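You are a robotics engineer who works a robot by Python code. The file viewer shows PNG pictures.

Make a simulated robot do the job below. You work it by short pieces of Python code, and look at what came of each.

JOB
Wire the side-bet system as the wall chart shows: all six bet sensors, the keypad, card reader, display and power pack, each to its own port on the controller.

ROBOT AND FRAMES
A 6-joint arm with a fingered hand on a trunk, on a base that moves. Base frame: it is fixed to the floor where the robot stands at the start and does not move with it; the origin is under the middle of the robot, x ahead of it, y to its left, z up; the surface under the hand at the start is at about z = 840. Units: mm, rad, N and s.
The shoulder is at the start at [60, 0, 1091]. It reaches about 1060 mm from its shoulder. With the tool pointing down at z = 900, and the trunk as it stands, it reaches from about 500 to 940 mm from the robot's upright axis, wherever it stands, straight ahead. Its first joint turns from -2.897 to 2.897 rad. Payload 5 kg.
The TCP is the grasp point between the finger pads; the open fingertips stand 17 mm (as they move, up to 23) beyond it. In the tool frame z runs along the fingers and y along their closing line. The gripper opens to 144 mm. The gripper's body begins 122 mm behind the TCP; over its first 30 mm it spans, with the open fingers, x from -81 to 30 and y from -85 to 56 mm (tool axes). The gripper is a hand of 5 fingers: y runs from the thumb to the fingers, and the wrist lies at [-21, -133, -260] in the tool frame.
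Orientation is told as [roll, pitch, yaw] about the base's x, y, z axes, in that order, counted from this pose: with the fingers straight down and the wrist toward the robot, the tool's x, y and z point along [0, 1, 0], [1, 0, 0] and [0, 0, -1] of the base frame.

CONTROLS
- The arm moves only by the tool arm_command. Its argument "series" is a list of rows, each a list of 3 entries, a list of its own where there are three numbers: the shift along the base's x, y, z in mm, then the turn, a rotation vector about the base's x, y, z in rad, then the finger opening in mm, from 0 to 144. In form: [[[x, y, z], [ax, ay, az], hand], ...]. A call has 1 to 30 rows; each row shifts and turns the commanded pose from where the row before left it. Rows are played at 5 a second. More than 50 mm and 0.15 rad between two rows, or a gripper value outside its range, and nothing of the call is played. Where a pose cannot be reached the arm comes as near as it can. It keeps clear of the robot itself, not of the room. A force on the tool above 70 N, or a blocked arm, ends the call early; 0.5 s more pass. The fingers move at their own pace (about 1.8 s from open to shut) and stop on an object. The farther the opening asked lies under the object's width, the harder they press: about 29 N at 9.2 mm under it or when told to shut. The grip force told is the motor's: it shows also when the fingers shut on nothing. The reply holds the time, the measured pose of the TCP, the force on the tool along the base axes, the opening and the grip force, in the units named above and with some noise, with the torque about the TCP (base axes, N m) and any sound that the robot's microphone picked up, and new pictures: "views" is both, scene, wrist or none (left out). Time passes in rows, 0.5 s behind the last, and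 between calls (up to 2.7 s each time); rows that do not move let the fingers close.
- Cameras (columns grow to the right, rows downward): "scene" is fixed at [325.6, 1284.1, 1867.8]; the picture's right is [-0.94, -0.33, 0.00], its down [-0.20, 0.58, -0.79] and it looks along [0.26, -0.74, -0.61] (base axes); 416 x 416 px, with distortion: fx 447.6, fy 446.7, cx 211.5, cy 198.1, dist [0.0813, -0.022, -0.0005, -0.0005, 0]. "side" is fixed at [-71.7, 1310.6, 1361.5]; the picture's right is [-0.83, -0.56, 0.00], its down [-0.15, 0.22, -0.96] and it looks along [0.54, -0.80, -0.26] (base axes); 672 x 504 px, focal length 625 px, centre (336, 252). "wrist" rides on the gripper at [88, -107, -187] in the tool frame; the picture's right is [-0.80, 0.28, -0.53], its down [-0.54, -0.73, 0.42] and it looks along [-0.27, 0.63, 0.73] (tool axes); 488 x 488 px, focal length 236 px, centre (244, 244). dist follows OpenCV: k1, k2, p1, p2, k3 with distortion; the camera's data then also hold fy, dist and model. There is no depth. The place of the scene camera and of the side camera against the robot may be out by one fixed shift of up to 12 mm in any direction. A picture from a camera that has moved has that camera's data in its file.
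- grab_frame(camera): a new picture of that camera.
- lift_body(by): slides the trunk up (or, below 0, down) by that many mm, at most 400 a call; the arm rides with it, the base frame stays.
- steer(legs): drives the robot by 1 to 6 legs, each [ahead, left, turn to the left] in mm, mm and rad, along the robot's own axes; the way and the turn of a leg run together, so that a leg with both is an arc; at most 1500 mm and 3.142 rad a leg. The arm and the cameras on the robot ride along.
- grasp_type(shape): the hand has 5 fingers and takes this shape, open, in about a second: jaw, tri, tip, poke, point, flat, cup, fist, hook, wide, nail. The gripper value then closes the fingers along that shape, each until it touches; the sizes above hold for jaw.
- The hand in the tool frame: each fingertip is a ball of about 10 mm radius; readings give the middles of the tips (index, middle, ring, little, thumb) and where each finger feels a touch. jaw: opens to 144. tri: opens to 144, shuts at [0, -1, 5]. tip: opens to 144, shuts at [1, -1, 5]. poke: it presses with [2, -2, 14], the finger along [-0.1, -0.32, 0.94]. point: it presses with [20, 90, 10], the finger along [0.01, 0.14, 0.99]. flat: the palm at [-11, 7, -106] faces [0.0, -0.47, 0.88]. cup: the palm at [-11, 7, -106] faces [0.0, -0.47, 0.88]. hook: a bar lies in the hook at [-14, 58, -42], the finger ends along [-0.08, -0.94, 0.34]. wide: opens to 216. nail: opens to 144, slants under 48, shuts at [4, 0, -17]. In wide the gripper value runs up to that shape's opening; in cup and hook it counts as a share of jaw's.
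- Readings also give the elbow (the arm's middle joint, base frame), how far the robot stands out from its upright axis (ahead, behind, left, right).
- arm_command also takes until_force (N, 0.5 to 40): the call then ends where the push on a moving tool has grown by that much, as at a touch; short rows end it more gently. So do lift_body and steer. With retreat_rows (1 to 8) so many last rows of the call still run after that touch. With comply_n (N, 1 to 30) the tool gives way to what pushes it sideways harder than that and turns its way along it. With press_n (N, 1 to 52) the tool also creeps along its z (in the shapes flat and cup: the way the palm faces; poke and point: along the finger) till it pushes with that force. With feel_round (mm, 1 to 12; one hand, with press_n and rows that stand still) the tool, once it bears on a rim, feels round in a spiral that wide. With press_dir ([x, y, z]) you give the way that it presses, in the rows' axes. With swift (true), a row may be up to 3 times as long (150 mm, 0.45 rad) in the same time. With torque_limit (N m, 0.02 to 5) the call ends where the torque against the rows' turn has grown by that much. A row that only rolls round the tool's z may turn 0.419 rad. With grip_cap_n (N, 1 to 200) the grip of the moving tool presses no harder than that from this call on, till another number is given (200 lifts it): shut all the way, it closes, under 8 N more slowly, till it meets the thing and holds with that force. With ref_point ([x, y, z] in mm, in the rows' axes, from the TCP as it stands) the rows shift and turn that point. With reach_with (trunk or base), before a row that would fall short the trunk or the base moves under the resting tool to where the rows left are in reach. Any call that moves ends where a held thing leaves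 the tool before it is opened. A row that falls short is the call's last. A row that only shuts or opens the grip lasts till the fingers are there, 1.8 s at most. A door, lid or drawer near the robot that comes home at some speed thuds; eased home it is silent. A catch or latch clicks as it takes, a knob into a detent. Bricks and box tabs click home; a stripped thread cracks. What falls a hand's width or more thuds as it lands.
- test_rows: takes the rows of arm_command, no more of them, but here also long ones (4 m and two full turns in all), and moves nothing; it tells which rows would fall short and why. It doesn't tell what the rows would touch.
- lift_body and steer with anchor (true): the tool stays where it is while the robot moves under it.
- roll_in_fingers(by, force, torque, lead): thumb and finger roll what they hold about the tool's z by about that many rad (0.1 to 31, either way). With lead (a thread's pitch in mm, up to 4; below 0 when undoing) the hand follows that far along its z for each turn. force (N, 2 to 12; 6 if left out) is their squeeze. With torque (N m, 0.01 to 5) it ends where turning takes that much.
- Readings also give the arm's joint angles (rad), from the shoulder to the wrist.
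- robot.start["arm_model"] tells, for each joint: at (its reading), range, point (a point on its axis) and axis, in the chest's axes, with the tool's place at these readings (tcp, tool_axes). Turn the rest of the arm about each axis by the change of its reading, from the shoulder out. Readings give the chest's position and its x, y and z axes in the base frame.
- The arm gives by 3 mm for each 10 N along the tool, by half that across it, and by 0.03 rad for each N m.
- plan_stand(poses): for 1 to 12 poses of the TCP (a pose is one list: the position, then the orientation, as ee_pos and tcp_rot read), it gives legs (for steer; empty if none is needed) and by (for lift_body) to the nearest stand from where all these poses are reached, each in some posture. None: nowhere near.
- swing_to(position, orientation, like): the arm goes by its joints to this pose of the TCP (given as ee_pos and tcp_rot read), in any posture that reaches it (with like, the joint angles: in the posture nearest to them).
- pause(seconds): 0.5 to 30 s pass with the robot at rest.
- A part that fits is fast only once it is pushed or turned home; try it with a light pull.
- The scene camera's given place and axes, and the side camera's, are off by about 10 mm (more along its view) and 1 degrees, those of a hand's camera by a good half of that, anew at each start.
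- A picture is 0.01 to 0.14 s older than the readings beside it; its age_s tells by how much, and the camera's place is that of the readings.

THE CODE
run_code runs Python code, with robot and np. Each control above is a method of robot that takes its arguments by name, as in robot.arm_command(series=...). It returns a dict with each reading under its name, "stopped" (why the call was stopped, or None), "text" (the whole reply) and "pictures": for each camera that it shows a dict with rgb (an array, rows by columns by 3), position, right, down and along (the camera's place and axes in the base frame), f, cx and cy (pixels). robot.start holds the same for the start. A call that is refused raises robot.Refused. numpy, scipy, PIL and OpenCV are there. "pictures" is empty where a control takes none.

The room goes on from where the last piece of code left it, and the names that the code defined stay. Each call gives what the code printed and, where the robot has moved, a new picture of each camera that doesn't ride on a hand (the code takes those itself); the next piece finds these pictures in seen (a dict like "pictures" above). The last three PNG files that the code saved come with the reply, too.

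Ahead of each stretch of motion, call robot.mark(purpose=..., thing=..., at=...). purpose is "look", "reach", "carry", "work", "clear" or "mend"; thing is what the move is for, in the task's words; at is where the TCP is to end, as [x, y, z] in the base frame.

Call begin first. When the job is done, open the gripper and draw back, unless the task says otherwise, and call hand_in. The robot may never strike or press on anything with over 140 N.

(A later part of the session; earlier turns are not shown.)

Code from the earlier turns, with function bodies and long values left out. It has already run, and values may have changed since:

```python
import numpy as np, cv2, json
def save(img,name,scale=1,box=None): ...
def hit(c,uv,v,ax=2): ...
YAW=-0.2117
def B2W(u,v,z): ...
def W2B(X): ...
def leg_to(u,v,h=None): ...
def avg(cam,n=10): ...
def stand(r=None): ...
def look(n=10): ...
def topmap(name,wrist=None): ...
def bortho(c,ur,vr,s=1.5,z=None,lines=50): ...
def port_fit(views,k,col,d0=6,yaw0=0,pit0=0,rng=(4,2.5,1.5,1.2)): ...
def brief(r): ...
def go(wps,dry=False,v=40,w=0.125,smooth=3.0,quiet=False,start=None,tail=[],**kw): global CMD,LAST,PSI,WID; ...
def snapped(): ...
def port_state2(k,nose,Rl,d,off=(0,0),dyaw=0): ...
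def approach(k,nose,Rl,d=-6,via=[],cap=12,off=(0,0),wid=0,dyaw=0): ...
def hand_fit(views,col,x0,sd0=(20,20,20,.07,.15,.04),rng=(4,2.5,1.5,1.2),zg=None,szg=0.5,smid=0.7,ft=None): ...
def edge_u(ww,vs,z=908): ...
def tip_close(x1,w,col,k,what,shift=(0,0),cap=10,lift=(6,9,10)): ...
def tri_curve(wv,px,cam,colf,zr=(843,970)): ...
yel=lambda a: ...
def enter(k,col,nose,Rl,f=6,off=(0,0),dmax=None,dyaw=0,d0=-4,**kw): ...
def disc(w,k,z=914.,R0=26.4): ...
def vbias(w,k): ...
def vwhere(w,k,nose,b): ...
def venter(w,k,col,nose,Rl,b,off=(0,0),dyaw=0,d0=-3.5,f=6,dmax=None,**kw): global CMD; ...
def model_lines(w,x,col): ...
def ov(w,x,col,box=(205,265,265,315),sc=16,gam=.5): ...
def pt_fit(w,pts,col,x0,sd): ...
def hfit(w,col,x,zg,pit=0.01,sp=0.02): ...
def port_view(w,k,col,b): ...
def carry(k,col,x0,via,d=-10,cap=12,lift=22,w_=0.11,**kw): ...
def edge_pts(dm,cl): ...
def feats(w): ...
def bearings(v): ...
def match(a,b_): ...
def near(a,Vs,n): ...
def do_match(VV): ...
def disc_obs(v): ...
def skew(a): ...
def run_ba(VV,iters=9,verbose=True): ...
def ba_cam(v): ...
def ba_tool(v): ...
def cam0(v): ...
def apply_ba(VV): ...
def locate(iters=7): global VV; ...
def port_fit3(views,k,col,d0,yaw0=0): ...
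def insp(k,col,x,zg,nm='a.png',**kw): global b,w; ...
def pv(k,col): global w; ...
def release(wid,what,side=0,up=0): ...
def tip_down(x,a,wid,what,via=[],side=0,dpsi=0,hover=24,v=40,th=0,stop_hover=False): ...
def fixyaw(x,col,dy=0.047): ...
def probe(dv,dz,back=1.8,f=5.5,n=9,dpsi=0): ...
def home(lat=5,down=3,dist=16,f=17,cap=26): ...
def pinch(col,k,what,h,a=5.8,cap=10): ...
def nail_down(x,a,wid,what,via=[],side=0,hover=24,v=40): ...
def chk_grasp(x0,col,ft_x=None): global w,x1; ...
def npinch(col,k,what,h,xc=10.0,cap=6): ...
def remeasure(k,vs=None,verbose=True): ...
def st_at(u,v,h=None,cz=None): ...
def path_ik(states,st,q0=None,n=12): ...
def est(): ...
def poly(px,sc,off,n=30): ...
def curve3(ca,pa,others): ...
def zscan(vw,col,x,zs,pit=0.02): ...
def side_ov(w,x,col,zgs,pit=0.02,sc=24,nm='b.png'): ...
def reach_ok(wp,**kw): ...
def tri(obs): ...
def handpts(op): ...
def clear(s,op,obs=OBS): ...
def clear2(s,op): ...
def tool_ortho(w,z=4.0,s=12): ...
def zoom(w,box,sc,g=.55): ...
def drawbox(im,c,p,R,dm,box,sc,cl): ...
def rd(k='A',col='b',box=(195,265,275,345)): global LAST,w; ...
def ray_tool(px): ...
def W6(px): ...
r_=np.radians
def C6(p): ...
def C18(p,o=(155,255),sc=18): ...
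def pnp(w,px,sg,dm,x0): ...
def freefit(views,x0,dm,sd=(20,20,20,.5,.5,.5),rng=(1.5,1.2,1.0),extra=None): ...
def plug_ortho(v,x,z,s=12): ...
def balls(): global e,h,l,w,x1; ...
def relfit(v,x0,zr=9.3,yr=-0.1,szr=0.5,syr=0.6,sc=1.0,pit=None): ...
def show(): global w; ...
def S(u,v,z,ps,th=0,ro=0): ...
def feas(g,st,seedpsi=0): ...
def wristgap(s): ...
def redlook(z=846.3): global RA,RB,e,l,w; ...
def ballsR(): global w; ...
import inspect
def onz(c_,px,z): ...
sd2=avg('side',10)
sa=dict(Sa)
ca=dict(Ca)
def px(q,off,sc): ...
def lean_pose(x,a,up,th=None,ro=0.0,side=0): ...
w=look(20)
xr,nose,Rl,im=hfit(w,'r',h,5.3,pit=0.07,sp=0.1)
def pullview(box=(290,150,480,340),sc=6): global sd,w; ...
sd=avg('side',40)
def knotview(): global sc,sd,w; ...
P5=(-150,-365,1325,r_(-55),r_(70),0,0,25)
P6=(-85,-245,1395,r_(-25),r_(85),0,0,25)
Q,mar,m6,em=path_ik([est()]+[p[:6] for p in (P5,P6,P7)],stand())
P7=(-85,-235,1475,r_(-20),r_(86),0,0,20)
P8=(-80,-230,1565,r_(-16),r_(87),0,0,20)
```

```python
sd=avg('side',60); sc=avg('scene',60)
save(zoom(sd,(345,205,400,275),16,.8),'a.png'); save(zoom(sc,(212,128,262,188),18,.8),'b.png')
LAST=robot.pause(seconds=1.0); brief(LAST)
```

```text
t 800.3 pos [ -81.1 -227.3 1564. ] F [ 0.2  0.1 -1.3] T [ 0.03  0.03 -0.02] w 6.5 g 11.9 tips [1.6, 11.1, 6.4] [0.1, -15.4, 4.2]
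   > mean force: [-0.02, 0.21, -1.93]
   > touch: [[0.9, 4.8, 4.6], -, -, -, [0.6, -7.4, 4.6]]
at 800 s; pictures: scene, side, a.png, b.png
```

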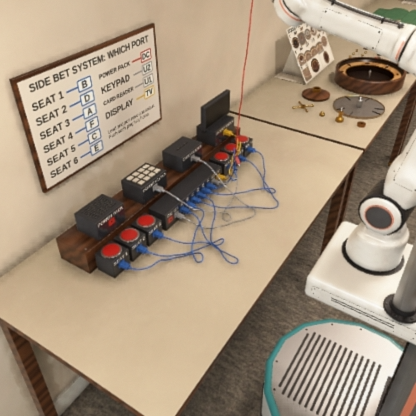

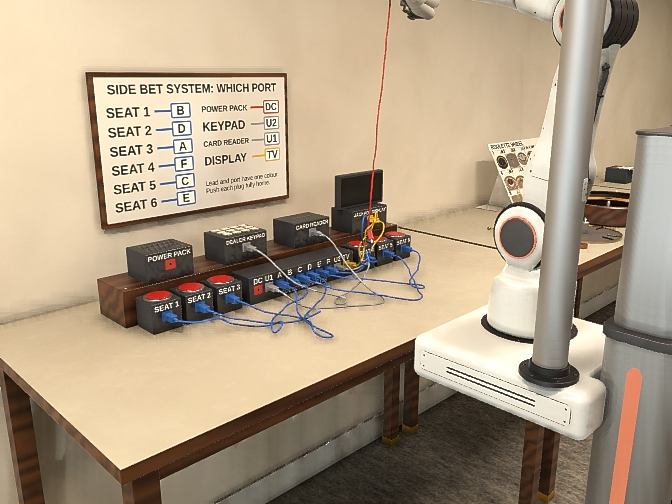

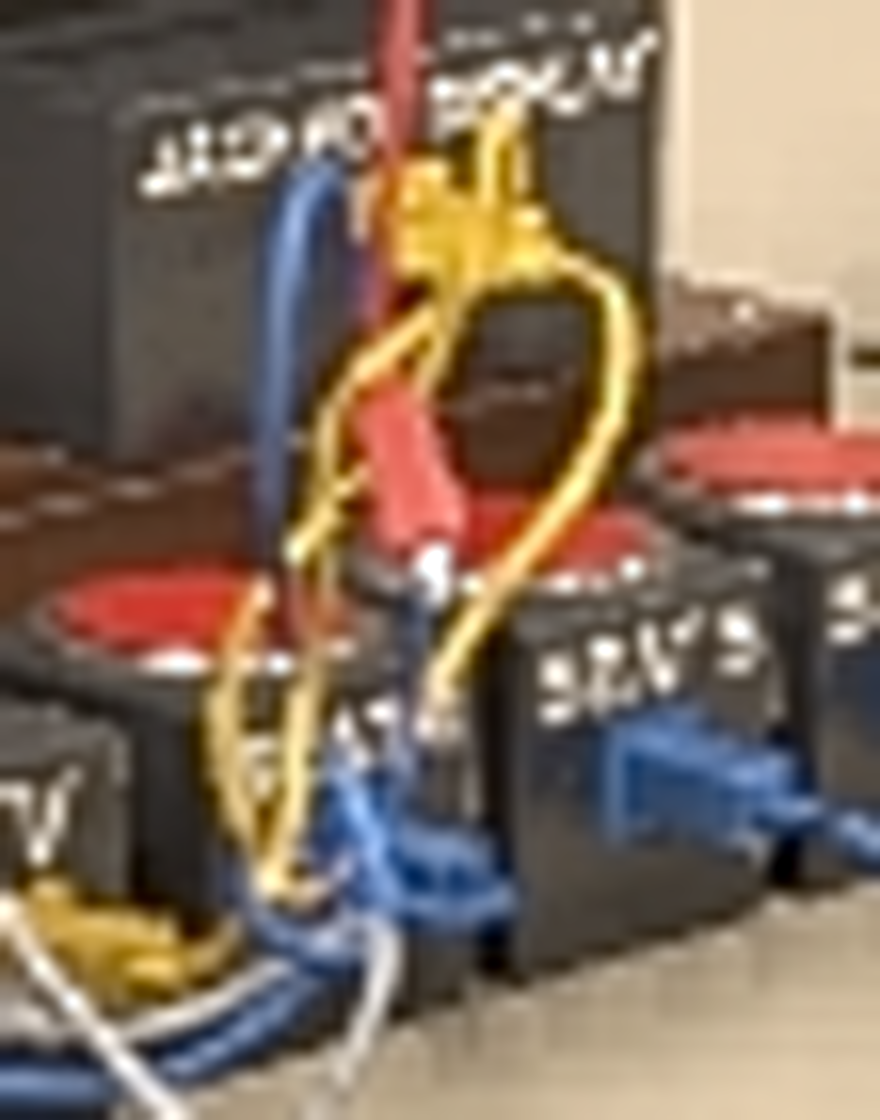

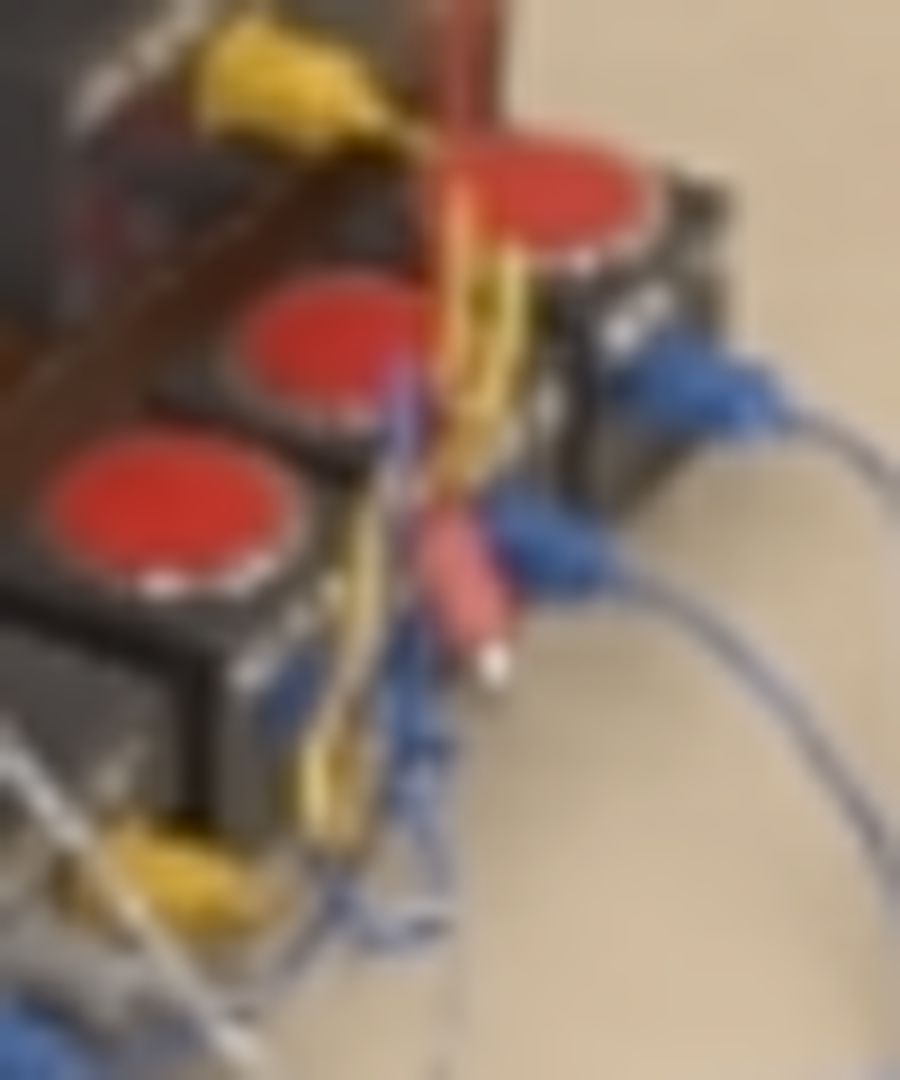

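```python
P9=(-85,-228,1615,r_(-15),r_(87),0,0,3)
robot.mark(purpose='carry',thing='red lead, drawn out of the other cords',at=[float(q) for q in B2W(*P9[:3])])
go([P9],smooth=1,until_force=2.0)
def knot2():
    global sd,sc,w
    sd=avg('side',30); sc=avg('scene',30); w=look()
    save(zoom(sd,(335,180,420,290),10,.8),'a.png'); save(zoom(sc,(205,110,270,190),13,.8),'b.png'); save(zoom(w,(190,245,280,335),6,.65),'c.png')
knot2()
```

```text
rows 18 ikerr 0.0 margins [2.78 1.17 0.87 1.22 1.83 0.43] min|j6| 1.03 maxstep 0.01 end [ 0.08 -0.27  0.    1.55 -1.54  1.03  2.41]
t 804.4 pos [ -83.  -227.9 1616.1] F [ 0.5 -0.1 -1.2] T [-0.01 -0.    0.04] w 6.5 g 11.9 tips [1.6, 11.1, 6.4] [0.1, -15.4, 4.2]
   > touch: [[1.0, 5.0, 5.4], -, -, -, [0.0, -7.8, 5.2]]
   err [ 1.57 -1.11  0.76] [ 0.   0.  -0.3]
at 808 s; pictures: scene, side, a.png, b.png, c.png
```

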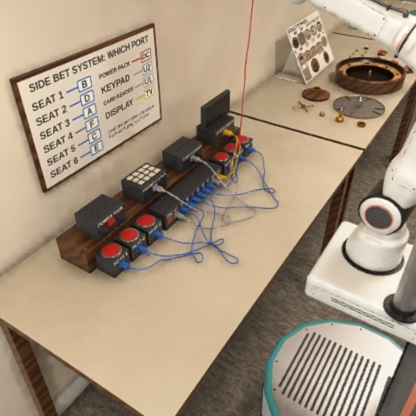

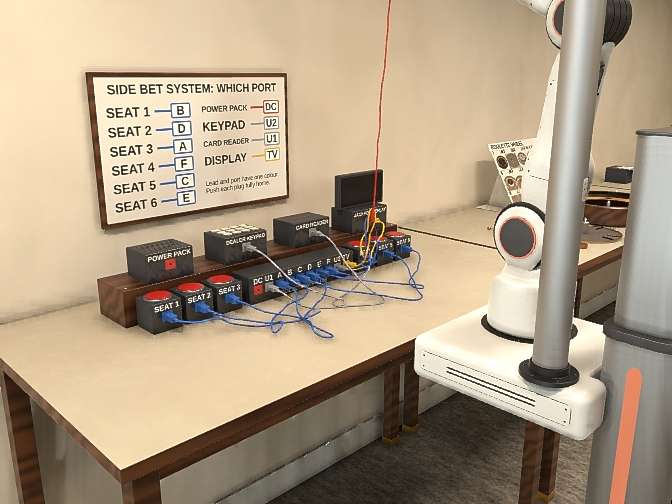

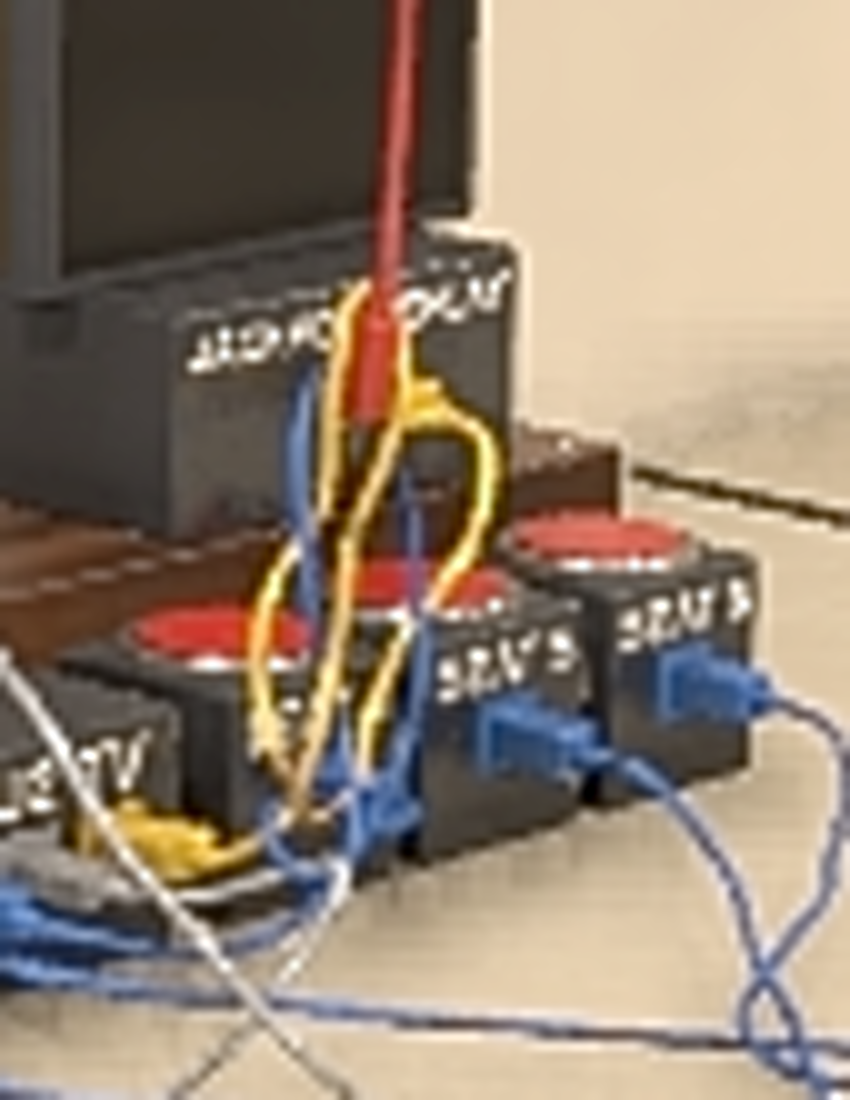

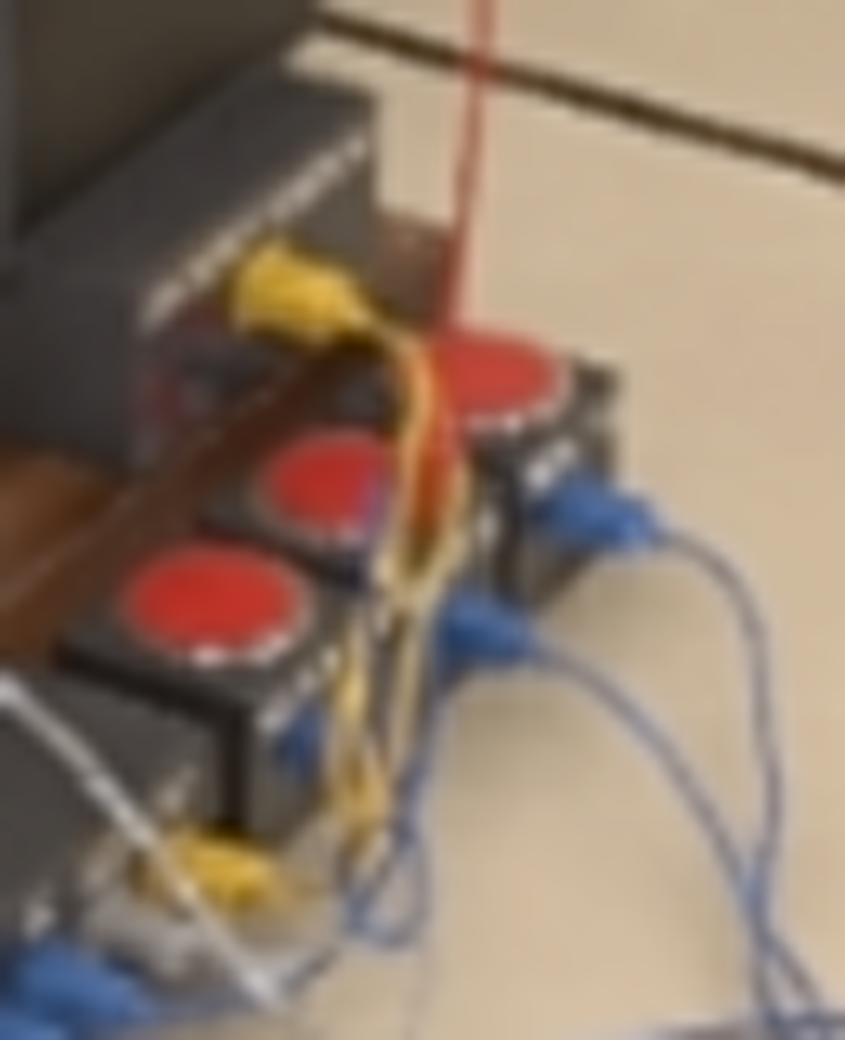

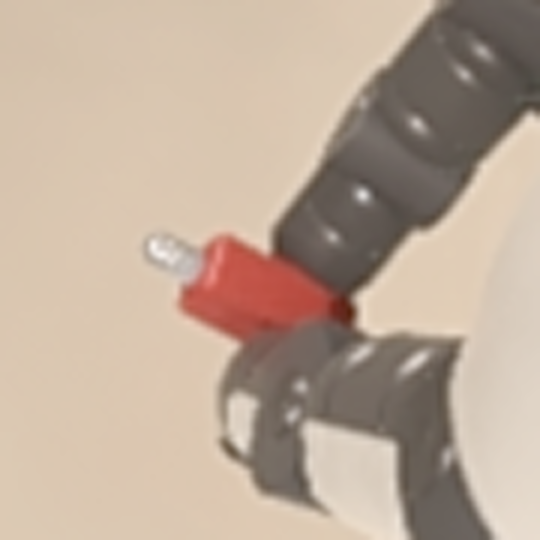

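```python
P10=(-88,-226,1685,r_(-14),r_(87),0,0,4)
robot.mark(purpose='carry',thing='red lead, drawn out of the other cords',at=[float(q) for q in B2W(*P10[:3])])
go([P10],smooth=1,until_force=2.5)
knot2()
```

```text
rows 19 ikerr 0.0 margins [2.77 1.2  1.03 1.33 1.77 0.6 ] min|j6| 1.03 maxstep 0.02 end [ 0.09 -0.19  0.    1.28 -1.41  1.09  2.17]
t 812.0 pos [ -88.1 -225.6 1684.8] F [ 0.5  0.4 -0.2] T [-0.02  0.03 -0.02] w 6.5 g 11.5 tips [1.6, 11.1, 6.4] [0.1, -15.4, 4.2]
   > touch: [[0.2, 5.7, 4.5], -, -, -, [0.6, -6.9, 4.2]]
   err [ 0.76 -0.61  0.78] [0.  0.3 0. ]
at 814 s; pictures: scene, side, a.png, b.png, c.png
```

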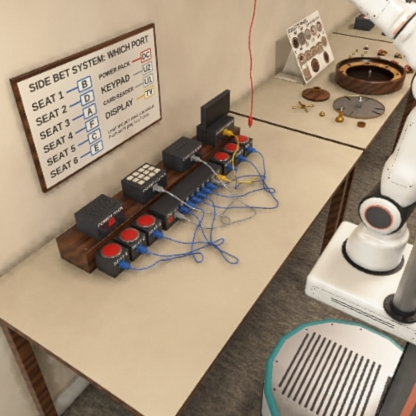

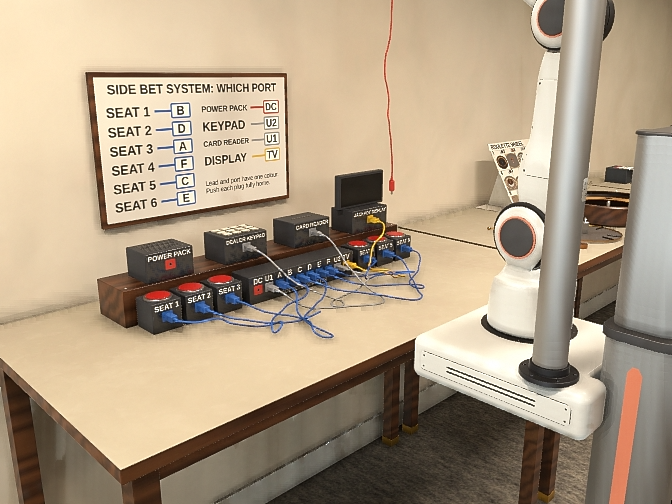

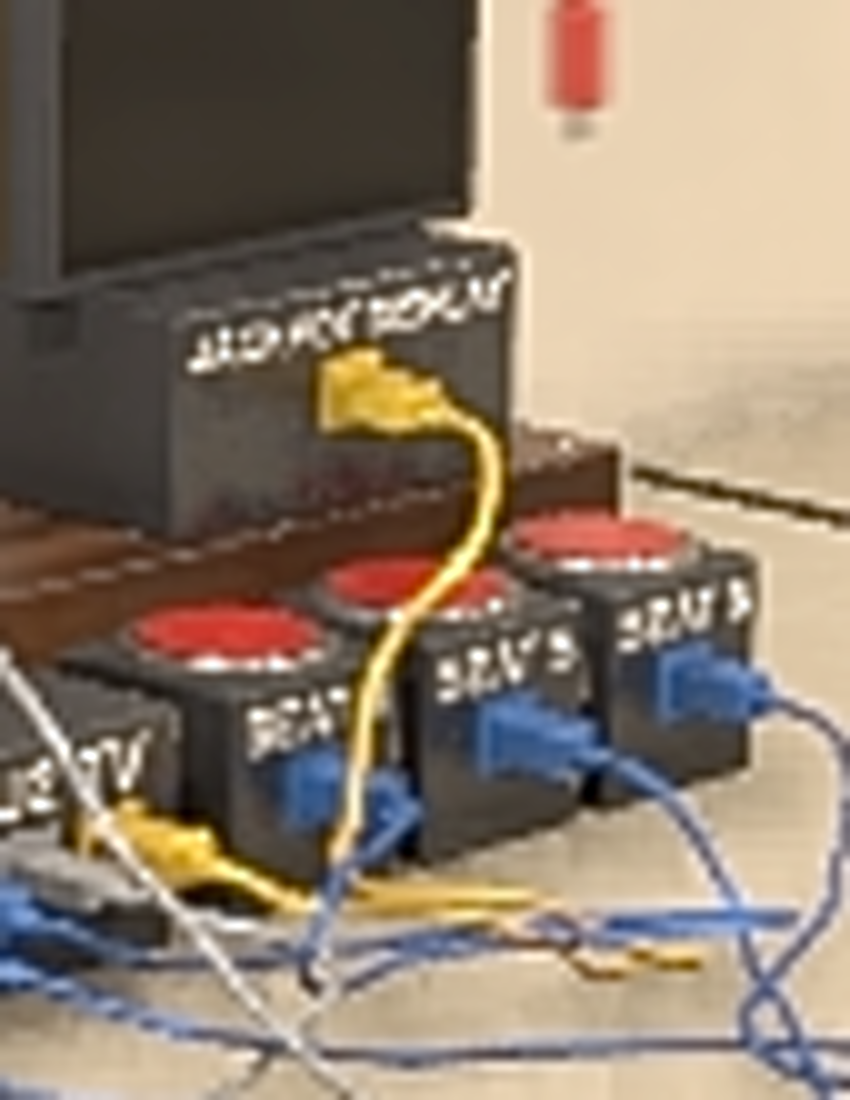

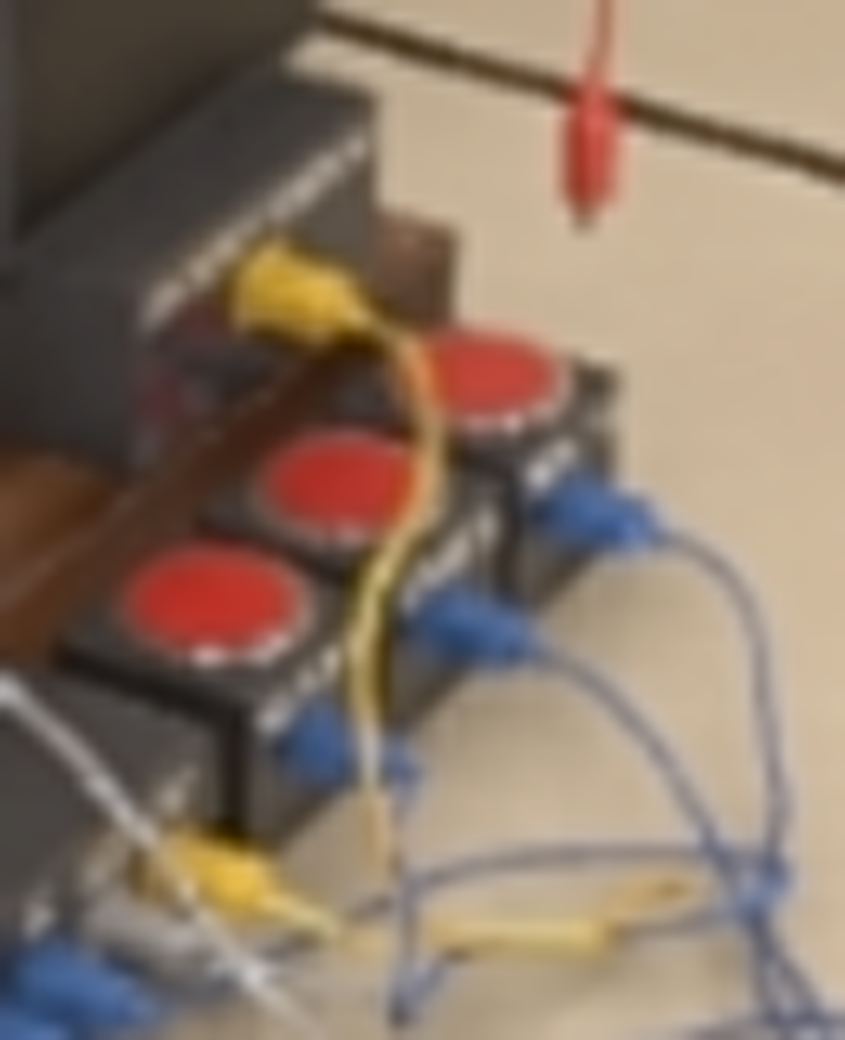

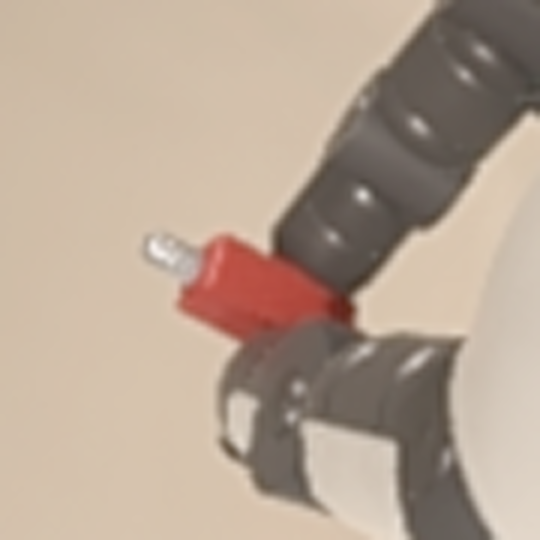

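```python
sd=avg('side',60); sc=avg('scene',30); sa['rgb']=sd['rgb']; ca['rgb']=sc['rgb']
box=(315,240,400,285)
save(np.vstack([zoom(sd2,box,12,.8),zoom(sd,box,12,.8)]),'a.png')
def redblob(img,box):
    a=img[box[1]:box[3],box[0]:box[2]].astype(float); m=np.clip(a[...,0]-a[...,1]-50,0,None); ys,xs=np.mgrid[box[1]:box[3],box[0]:box[2]]; return np.array([(xs*m).sum(),(ys*m).sum()])/m.sum()
qa=redblob(sd['rgb'],(380,179,405,194)); qb=redblob(sc['rgb'],(240,116,262,127)); print(qa,qb,tri([(sa,qa),(ca,qb)]))
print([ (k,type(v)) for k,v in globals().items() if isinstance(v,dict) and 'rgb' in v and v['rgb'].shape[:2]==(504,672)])
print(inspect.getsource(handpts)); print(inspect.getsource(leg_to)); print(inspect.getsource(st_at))
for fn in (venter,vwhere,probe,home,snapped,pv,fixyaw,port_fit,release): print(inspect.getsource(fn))
```

```text
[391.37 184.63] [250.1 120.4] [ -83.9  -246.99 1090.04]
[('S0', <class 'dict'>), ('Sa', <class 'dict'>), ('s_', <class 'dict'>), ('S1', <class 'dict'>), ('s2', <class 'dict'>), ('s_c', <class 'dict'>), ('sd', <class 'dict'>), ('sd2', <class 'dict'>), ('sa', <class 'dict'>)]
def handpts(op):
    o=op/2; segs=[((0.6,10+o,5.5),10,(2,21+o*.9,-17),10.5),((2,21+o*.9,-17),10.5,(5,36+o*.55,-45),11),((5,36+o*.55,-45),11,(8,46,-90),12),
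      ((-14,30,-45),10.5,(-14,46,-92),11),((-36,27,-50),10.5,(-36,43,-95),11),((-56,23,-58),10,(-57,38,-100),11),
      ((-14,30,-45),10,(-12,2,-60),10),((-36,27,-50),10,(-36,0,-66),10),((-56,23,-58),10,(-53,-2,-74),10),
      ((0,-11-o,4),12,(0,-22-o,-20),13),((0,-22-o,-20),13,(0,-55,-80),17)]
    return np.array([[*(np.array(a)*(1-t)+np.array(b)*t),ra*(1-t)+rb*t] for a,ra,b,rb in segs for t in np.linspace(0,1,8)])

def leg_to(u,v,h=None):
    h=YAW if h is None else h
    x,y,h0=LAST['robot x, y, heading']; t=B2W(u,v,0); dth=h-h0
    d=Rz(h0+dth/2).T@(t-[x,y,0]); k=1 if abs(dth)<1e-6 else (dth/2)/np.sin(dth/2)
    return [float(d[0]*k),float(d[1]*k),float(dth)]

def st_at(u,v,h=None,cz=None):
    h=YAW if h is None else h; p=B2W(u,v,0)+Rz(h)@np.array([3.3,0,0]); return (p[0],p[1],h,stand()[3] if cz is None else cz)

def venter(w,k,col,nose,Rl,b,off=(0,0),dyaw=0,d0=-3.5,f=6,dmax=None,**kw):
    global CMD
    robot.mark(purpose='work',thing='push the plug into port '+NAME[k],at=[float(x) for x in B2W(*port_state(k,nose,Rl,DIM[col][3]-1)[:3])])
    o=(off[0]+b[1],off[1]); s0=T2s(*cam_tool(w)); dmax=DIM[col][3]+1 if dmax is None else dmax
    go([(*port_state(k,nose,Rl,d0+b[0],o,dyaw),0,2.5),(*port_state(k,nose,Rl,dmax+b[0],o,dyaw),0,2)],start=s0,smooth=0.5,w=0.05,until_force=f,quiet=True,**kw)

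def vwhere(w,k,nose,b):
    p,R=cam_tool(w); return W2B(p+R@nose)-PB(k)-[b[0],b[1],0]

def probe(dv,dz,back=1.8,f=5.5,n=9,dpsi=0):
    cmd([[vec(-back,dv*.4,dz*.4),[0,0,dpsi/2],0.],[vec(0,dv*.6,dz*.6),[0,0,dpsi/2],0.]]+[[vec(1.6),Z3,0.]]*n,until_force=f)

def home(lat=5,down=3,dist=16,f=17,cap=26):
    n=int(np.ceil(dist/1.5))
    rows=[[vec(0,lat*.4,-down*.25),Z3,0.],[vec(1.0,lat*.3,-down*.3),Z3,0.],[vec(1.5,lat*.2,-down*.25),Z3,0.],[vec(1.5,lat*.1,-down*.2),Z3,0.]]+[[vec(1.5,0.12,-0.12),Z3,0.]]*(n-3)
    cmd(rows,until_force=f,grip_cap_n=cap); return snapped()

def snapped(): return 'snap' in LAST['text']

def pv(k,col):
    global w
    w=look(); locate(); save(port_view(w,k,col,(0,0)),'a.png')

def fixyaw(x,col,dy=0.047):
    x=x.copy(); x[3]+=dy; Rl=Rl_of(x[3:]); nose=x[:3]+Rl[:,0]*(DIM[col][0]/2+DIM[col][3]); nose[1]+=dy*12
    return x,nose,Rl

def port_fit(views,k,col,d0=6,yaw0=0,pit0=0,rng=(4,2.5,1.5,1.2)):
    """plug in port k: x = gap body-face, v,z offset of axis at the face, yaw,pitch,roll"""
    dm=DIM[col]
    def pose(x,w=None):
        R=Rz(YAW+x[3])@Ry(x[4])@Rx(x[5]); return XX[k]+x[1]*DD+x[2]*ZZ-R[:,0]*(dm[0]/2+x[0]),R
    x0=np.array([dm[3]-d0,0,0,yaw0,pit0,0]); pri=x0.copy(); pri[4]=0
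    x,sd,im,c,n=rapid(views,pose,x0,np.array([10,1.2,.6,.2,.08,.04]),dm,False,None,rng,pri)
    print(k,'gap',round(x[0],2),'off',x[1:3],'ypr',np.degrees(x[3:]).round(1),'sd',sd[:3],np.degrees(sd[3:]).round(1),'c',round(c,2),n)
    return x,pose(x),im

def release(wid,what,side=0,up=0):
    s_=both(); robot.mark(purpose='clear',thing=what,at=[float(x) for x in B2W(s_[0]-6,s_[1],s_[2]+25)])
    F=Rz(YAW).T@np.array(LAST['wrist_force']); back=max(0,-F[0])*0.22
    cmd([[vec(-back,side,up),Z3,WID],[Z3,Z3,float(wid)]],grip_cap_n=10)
at 814 s; pictures: a.png
```

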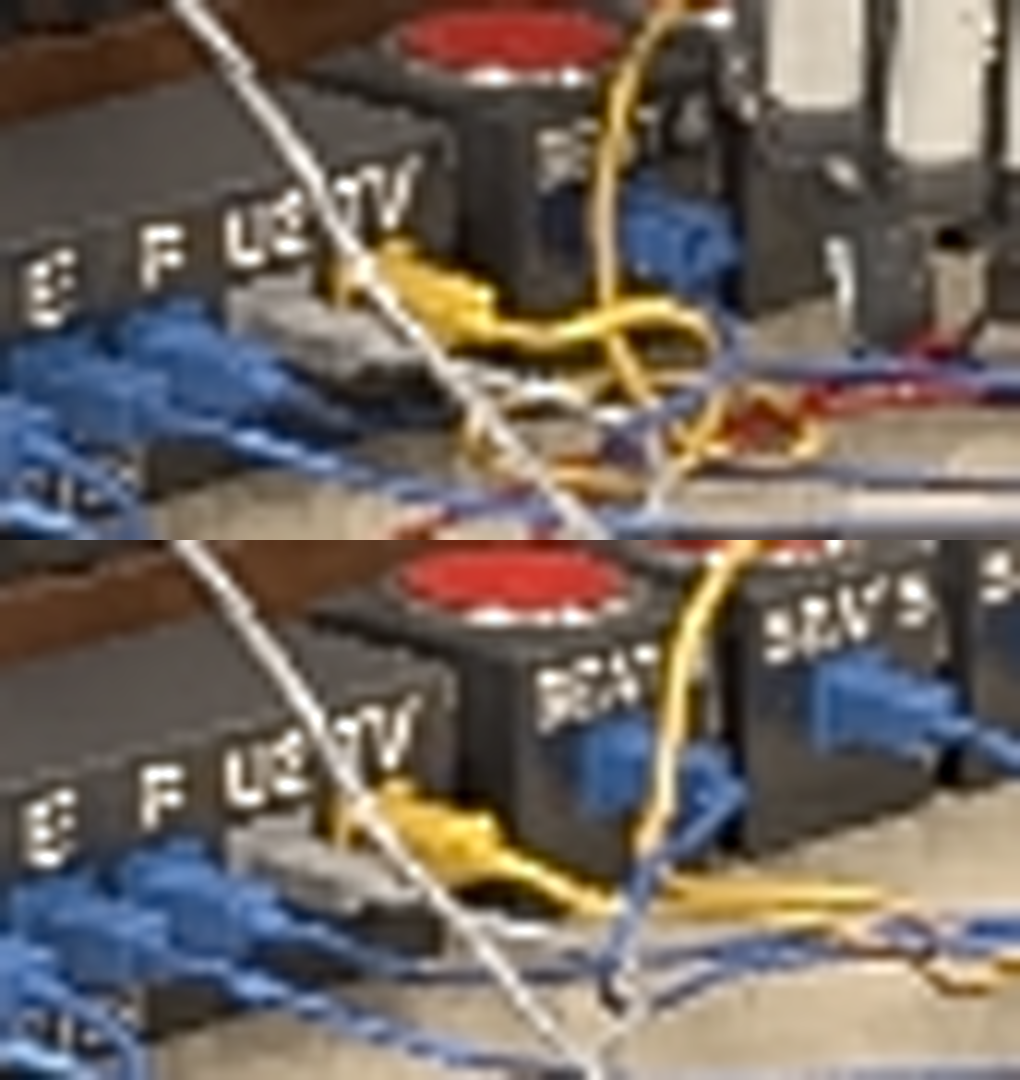

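```python
save(zoom(sd,(200,225,350,345),8,.8),'a.png'); save(zoom(sc,(120,165,250,285),9,.8),'b.png')
print(W2B(hit(sa,np.array([121.,470.]),841)), W2B(hit(sa,np.array([0.,358.]),841)))
save(bortho(ca,(-400,100),(-100,720),s=1.4),'c.png')
```

```text
[-401.35  683.94  841.  ] [ 98.38 684.63 841.  ]
at 814 s; pictures: a.png, b.png, c.png
```

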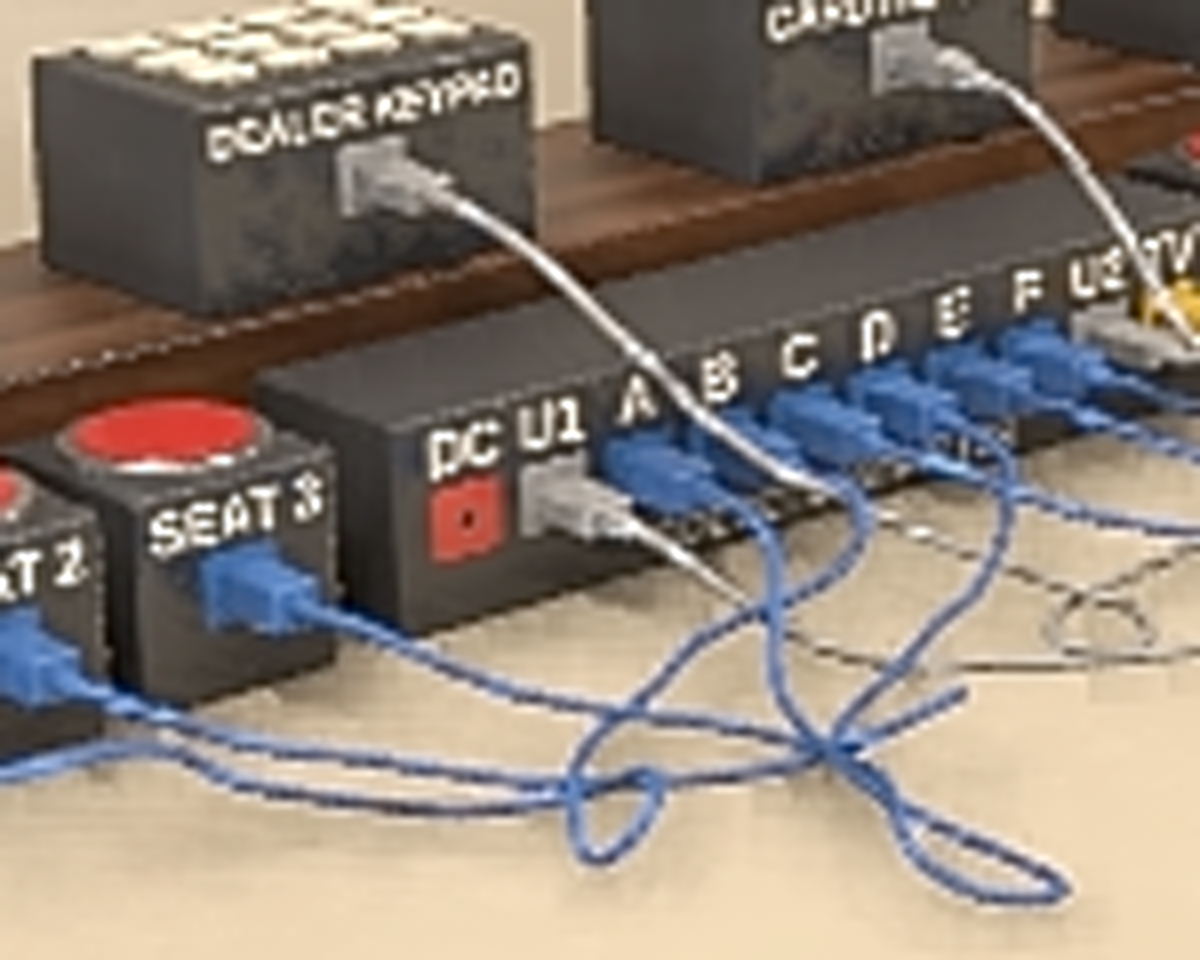

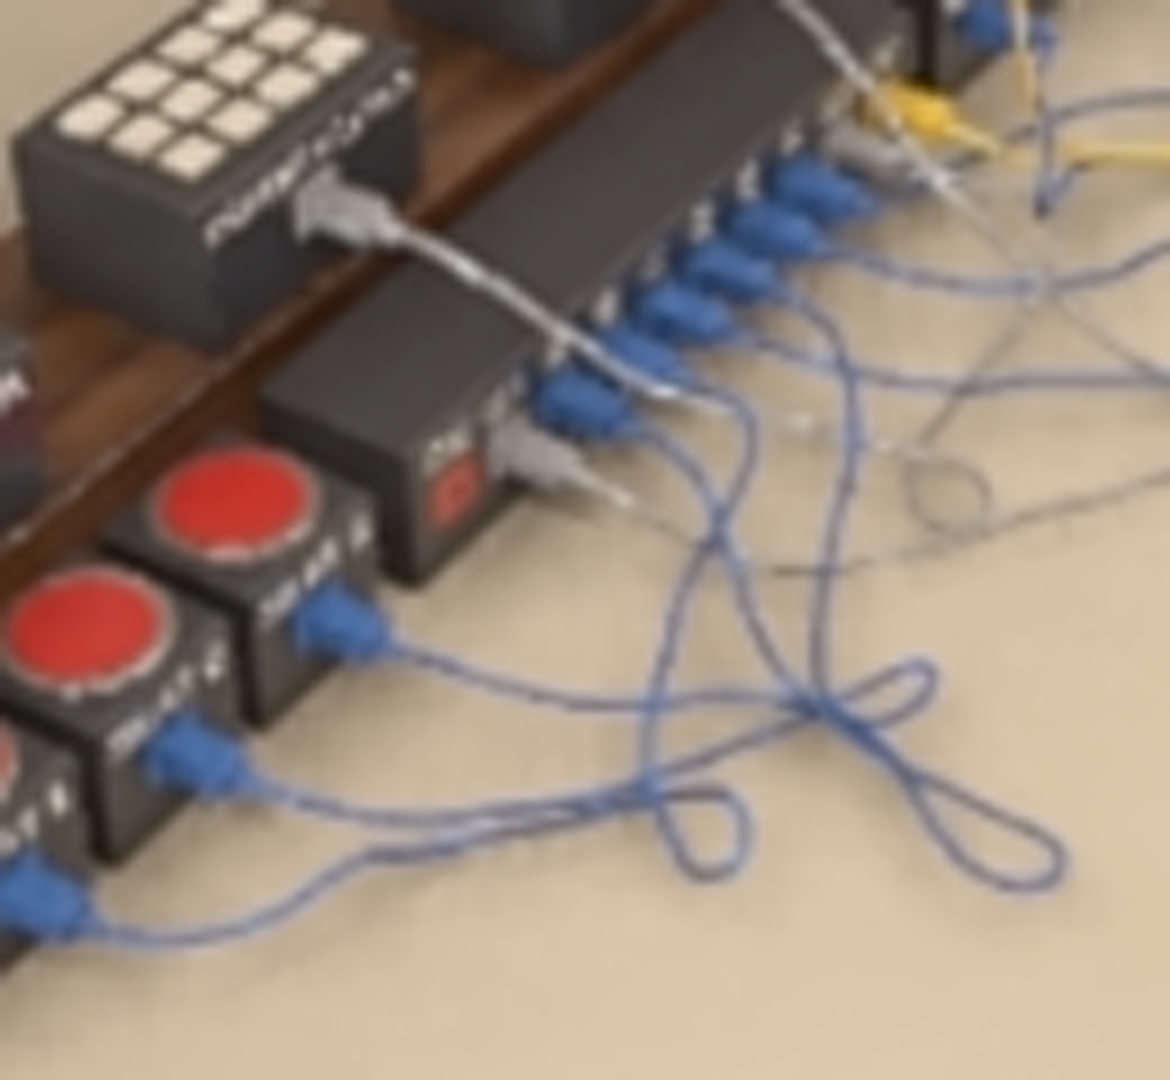

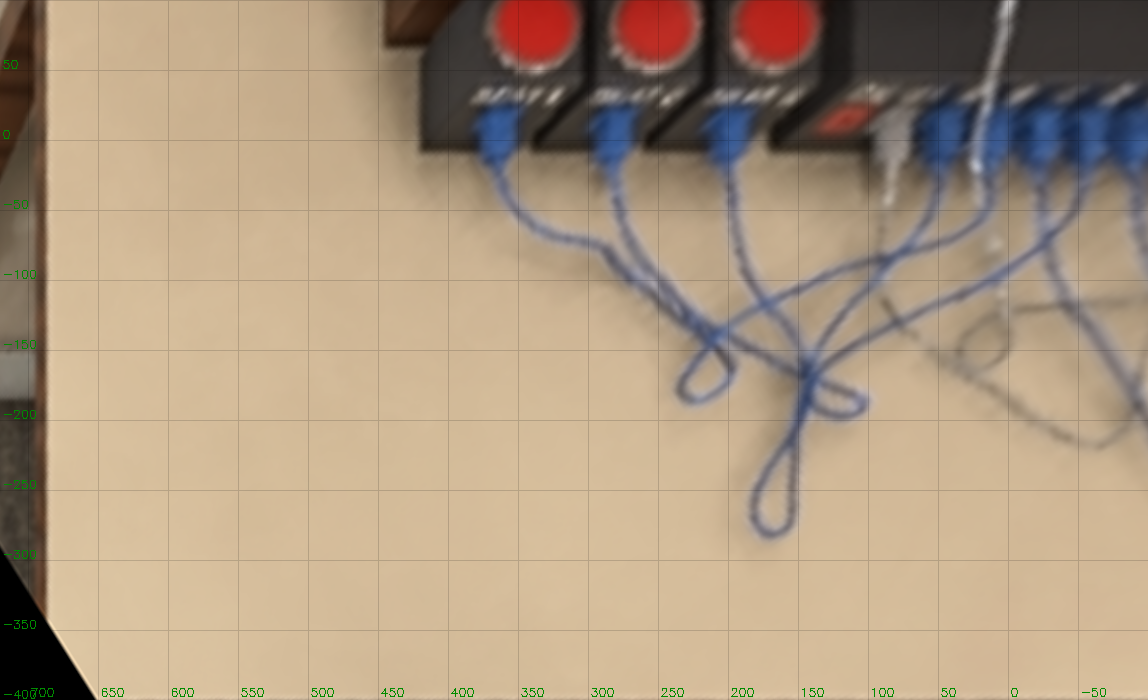

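```python
w=look(20); xr,nose,Rl,im=hfit(w,'r',xr,5.3,pit=0.07,sp=0.1); save(ov(w,xr,'r',(202,262,262,322),10),'a.png')
s_now=est(); print(s_now[:3],np.degrees(s_now[3:]),stand())
BV=370
s_after=s_now.copy(); s_after[1]+=BV+7
LAY=[(-100,470,1540,r_(5),r_(85),0),(-100,515,1462,r_(10),r_(85),0),(-190,490,1350,r_(10),r_(75),0),(-255,410,1230,r_(5),r_(55),0),(-255,310,1110,r_(0),r_(35),0),(-200,220,1000,r_(-5),r_(20),0),(-110,155,925,r_(0),r_(8),0),(-62,144,886,0,r_(5),0),(-35,144,882,0,r_(5),0)]
for cz in(1100,1000,931):
    Q,mar,m6,em=path_ik([s_after]+LAY,st_at(-687,BV,cz=cz)); print(cz,mar,round(m6,2),round(em,2)); print(Q)
```

```text
inhand [ 7.32 -2.52  6.51] ypr [-2.5  9.7  3.8] sd [1.6 2.8 1.6] nose [28.69 -1.59 10.16] c 0.12 75
[ -87.76 -226.21 1685.28] [-14.    87.13   0.  ] (166.1, 235.7, np.float64(-0.20696577168434022), 1099.5)
1100 [1.94 0.72 0.01 0.93 1.12 0.3 ] 0.93 0.01
[[ 0.09 -0.2   0.    1.29 -1.41  1.09  2.17]
 [-0.69 -0.32  0.    1.76 -1.89  1.51  2.49]
 [-0.76 -0.33  0.    1.95 -1.94  1.46  2.71]
 [-0.92 -0.55  0.    2.28 -1.88  1.65  2.61]
 [-0.86 -0.74  0.    2.47 -1.64  1.74  2.32]
 [-0.35 -0.66  0.    2.55 -1.3   1.34  2.11]
 [ 0.02 -0.17  0.    2.4  -1.21  1.02  2.09]
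 [ 0.18  0.28  0.    2.03 -1.17  0.94  1.85]
 [ 0.18  0.49  0.    1.84 -1.16  0.98  1.79]
 [ 0.17  0.55  0.    1.74 -1.14  1.    1.76]]
1000 [1.94 0.73 0.24 0.99 0.98 0.56] 1.12 0.02
[[ 0.09  0.08  0.    0.67 -1.3   1.31  1.75]
 [-0.69 -0.22  0.    1.41 -1.84  1.55  2.22]
 [-0.76 -0.28  0.    1.67 -1.87  1.49  2.44]
 [-0.92 -0.53  0.    2.02 -1.87  1.71  2.34]
 [-0.86 -0.72  0.    2.22 -1.7   1.89  2.05]
 [-0.35 -0.7   0.    2.33 -1.3   1.55  1.82]
 [ 0.02 -0.31  0.    2.25 -1.13  1.24  1.76]
 [ 0.18  0.14  0.    1.94 -1.08  1.12  1.56]
 [ 0.18  0.34  0.    1.77 -1.09  1.15  1.54]
 [ 0.17  0.41  0.    1.68 -1.08  1.17  1.52]]
931 [1.94 0.77 0.05 0.99 0.88 0.75] 1.27 44.19
[[ 0.09  0.35  0.    0.09 -1.26  1.54  1.41]
 [-0.69 -0.1   0.    1.1  -1.81  1.61  2.  ]
 [-0.76 -0.21  0.    1.43 -1.83  1.52  2.25]
 [-0.92 -0.48  0.    1.82 -1.87  1.76  2.17]
 [-0.86 -0.67  0.    2.02 -1.75  1.98  1.86]
 [-0.35 -0.67  0.    2.15 -1.33  1.69  1.64]
 [ 0.02 -0.35  0.    2.11 -1.13  1.41  1.57]
 [ 0.18  0.07  0.    1.84 -1.06  1.27  1.38]
 [ 0.18  0.27  0.    1.69 -1.07  1.28  1.38]
 [ 0.17  0.34  0.    1.6  -1.07  1.31  1.36]]
at 814 s; pictures: a.png
```

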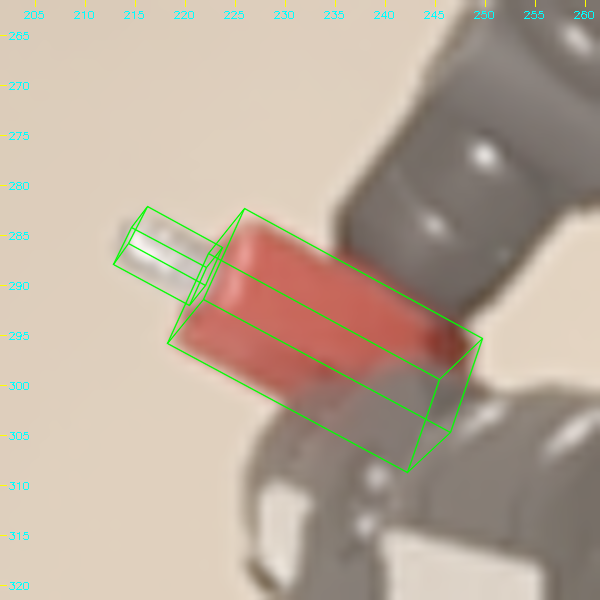

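```python
LAY=[(-65,480,1545,r_(0),r_(82),0),(-60,540,1464,r_(5),r_(80),0),(-150,500,1350,r_(5),r_(65),0),(-205,410,1230,r_(2),r_(45),0),(-210,310,1110,r_(0),r_(28),0),(-170,215,1000,r_(-3),r_(16),0),(-105,155,925,r_(0),r_(8),0),(-62,144,886,0,r_(5),0),(-35,144,882,0,r_(5),0)]
Q,mar,m6,em=path_ik([s_after]+LAY,st_at(-687,BV)); print(mar,round(m6,2),round(em,2)); print(Q)
leg=leg_to(-687,BV); print(leg)
if mar.min()>0.08 and em<1:
    robot.mark(purpose='carry',thing='red lead, toward the DC port',at=[float(q) for q in B2W(*s_after[:3])])
    LAST=robot.steer(legs=[leg]); CMD=None; brief(LAST); print(W2B(np.r_[LAST['robot x, y, heading'][:2],0]),LAST['robot x, y, heading'][2]-YAW)
```

```text
[2.03 0.95 0.2  0.96 1.17 0.45] 0.94 0.01
[[ 0.09 -0.2   0.    1.29 -1.41  1.09  2.17]
 [-0.68 -0.15  0.    1.56 -1.9   1.62  2.38]
 [-0.76 -0.13  0.    1.71 -1.9   1.58  2.55]
 [-0.84 -0.36  0.    2.03 -1.75  1.7   2.41]
 [-0.66 -0.51  0.    2.25 -1.48  1.64  2.17]
 [-0.26 -0.44  0.    2.37 -1.22  1.32  1.99]
 [ 0.05 -0.07  0.    2.27 -1.17  1.04  1.96]
 [ 0.18  0.29  0.    2.02 -1.17  0.94  1.84]
 [ 0.18  0.48  0.    1.84 -1.16  0.98  1.79]
 [ 0.17  0.55  0.    1.74 -1.14  1.    1.76]]
[0.5649505188355171, 377.16226257953565, -0.003700000000000009]
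t 816.2 pos [ -89.   141.6 1685.5] F [-0.2 -0.8 -1. ] T [-0.03 -0.03  0.02] w 6.5 g 12.0 tips [1.6, 11.1, 6.4] [0.1, -15.4, 4.2]
   > touch: [[0.9, 4.8, 5.1], -, -, -, [-0.1, -6.9, 4.6]]
[-687.32  364.23    0.  ] 0.001700000000000007
at 816 s; pictures: scene, side
```

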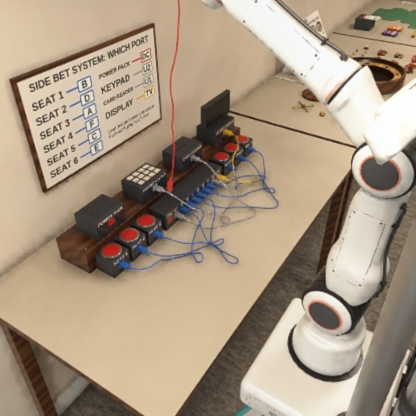

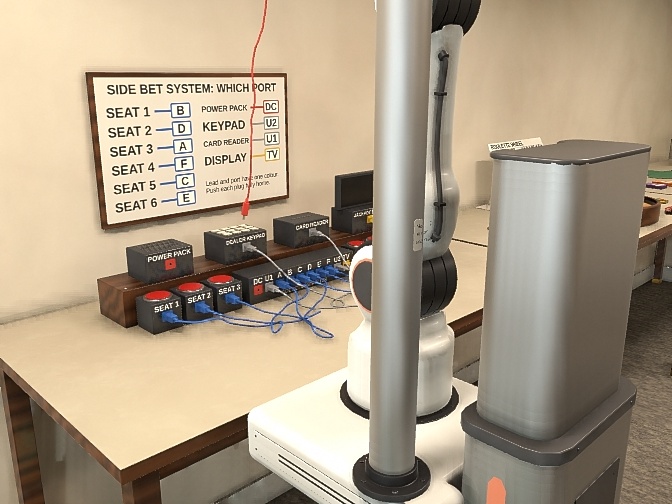

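```python
wp=[(*LAY[0],0,40),(*LAY[1],0,25),(*LAY[2],0,25)]
if reach_ok(wp,smooth=6):
    robot.mark(purpose='carry',thing='red lead, laying its free end on the table',at=[float(q) for q in B2W(*LAY[2][:3])])
    go(wp,smooth=6)
    c,s_=topmap(''); save(bortho(c,(-400,100),(0,720),s=1.4),'a.png')
```

```text
every row is in reach
rows 26 ikerr 0.0 margins [2.02 1.13 0.55 0.96 1.16 0.5 ] min|j6| 1.1 maxstep 0.09 end [-0.84 -0.33  0.    2.01 -1.76  1.71  2.41]
t 824.9 pos [-152.5  502.6 1348.6] F [-0.1  0.2 -1.9] T [-0.   -0.03  0.  ] w 6.5 g 11.4 tips [1.6, 11.1, 6.4] [0.1, -15.4, 4.2]
   > touch: [[1.1, 5.2, 5.3], -, -, -, [-0.3, -6.5, 4.3]]
   err [-1.46  1.33 -0.76] [-0.3  0.1 -0.1]
at 825 s; pictures: scene, side, a.png
```

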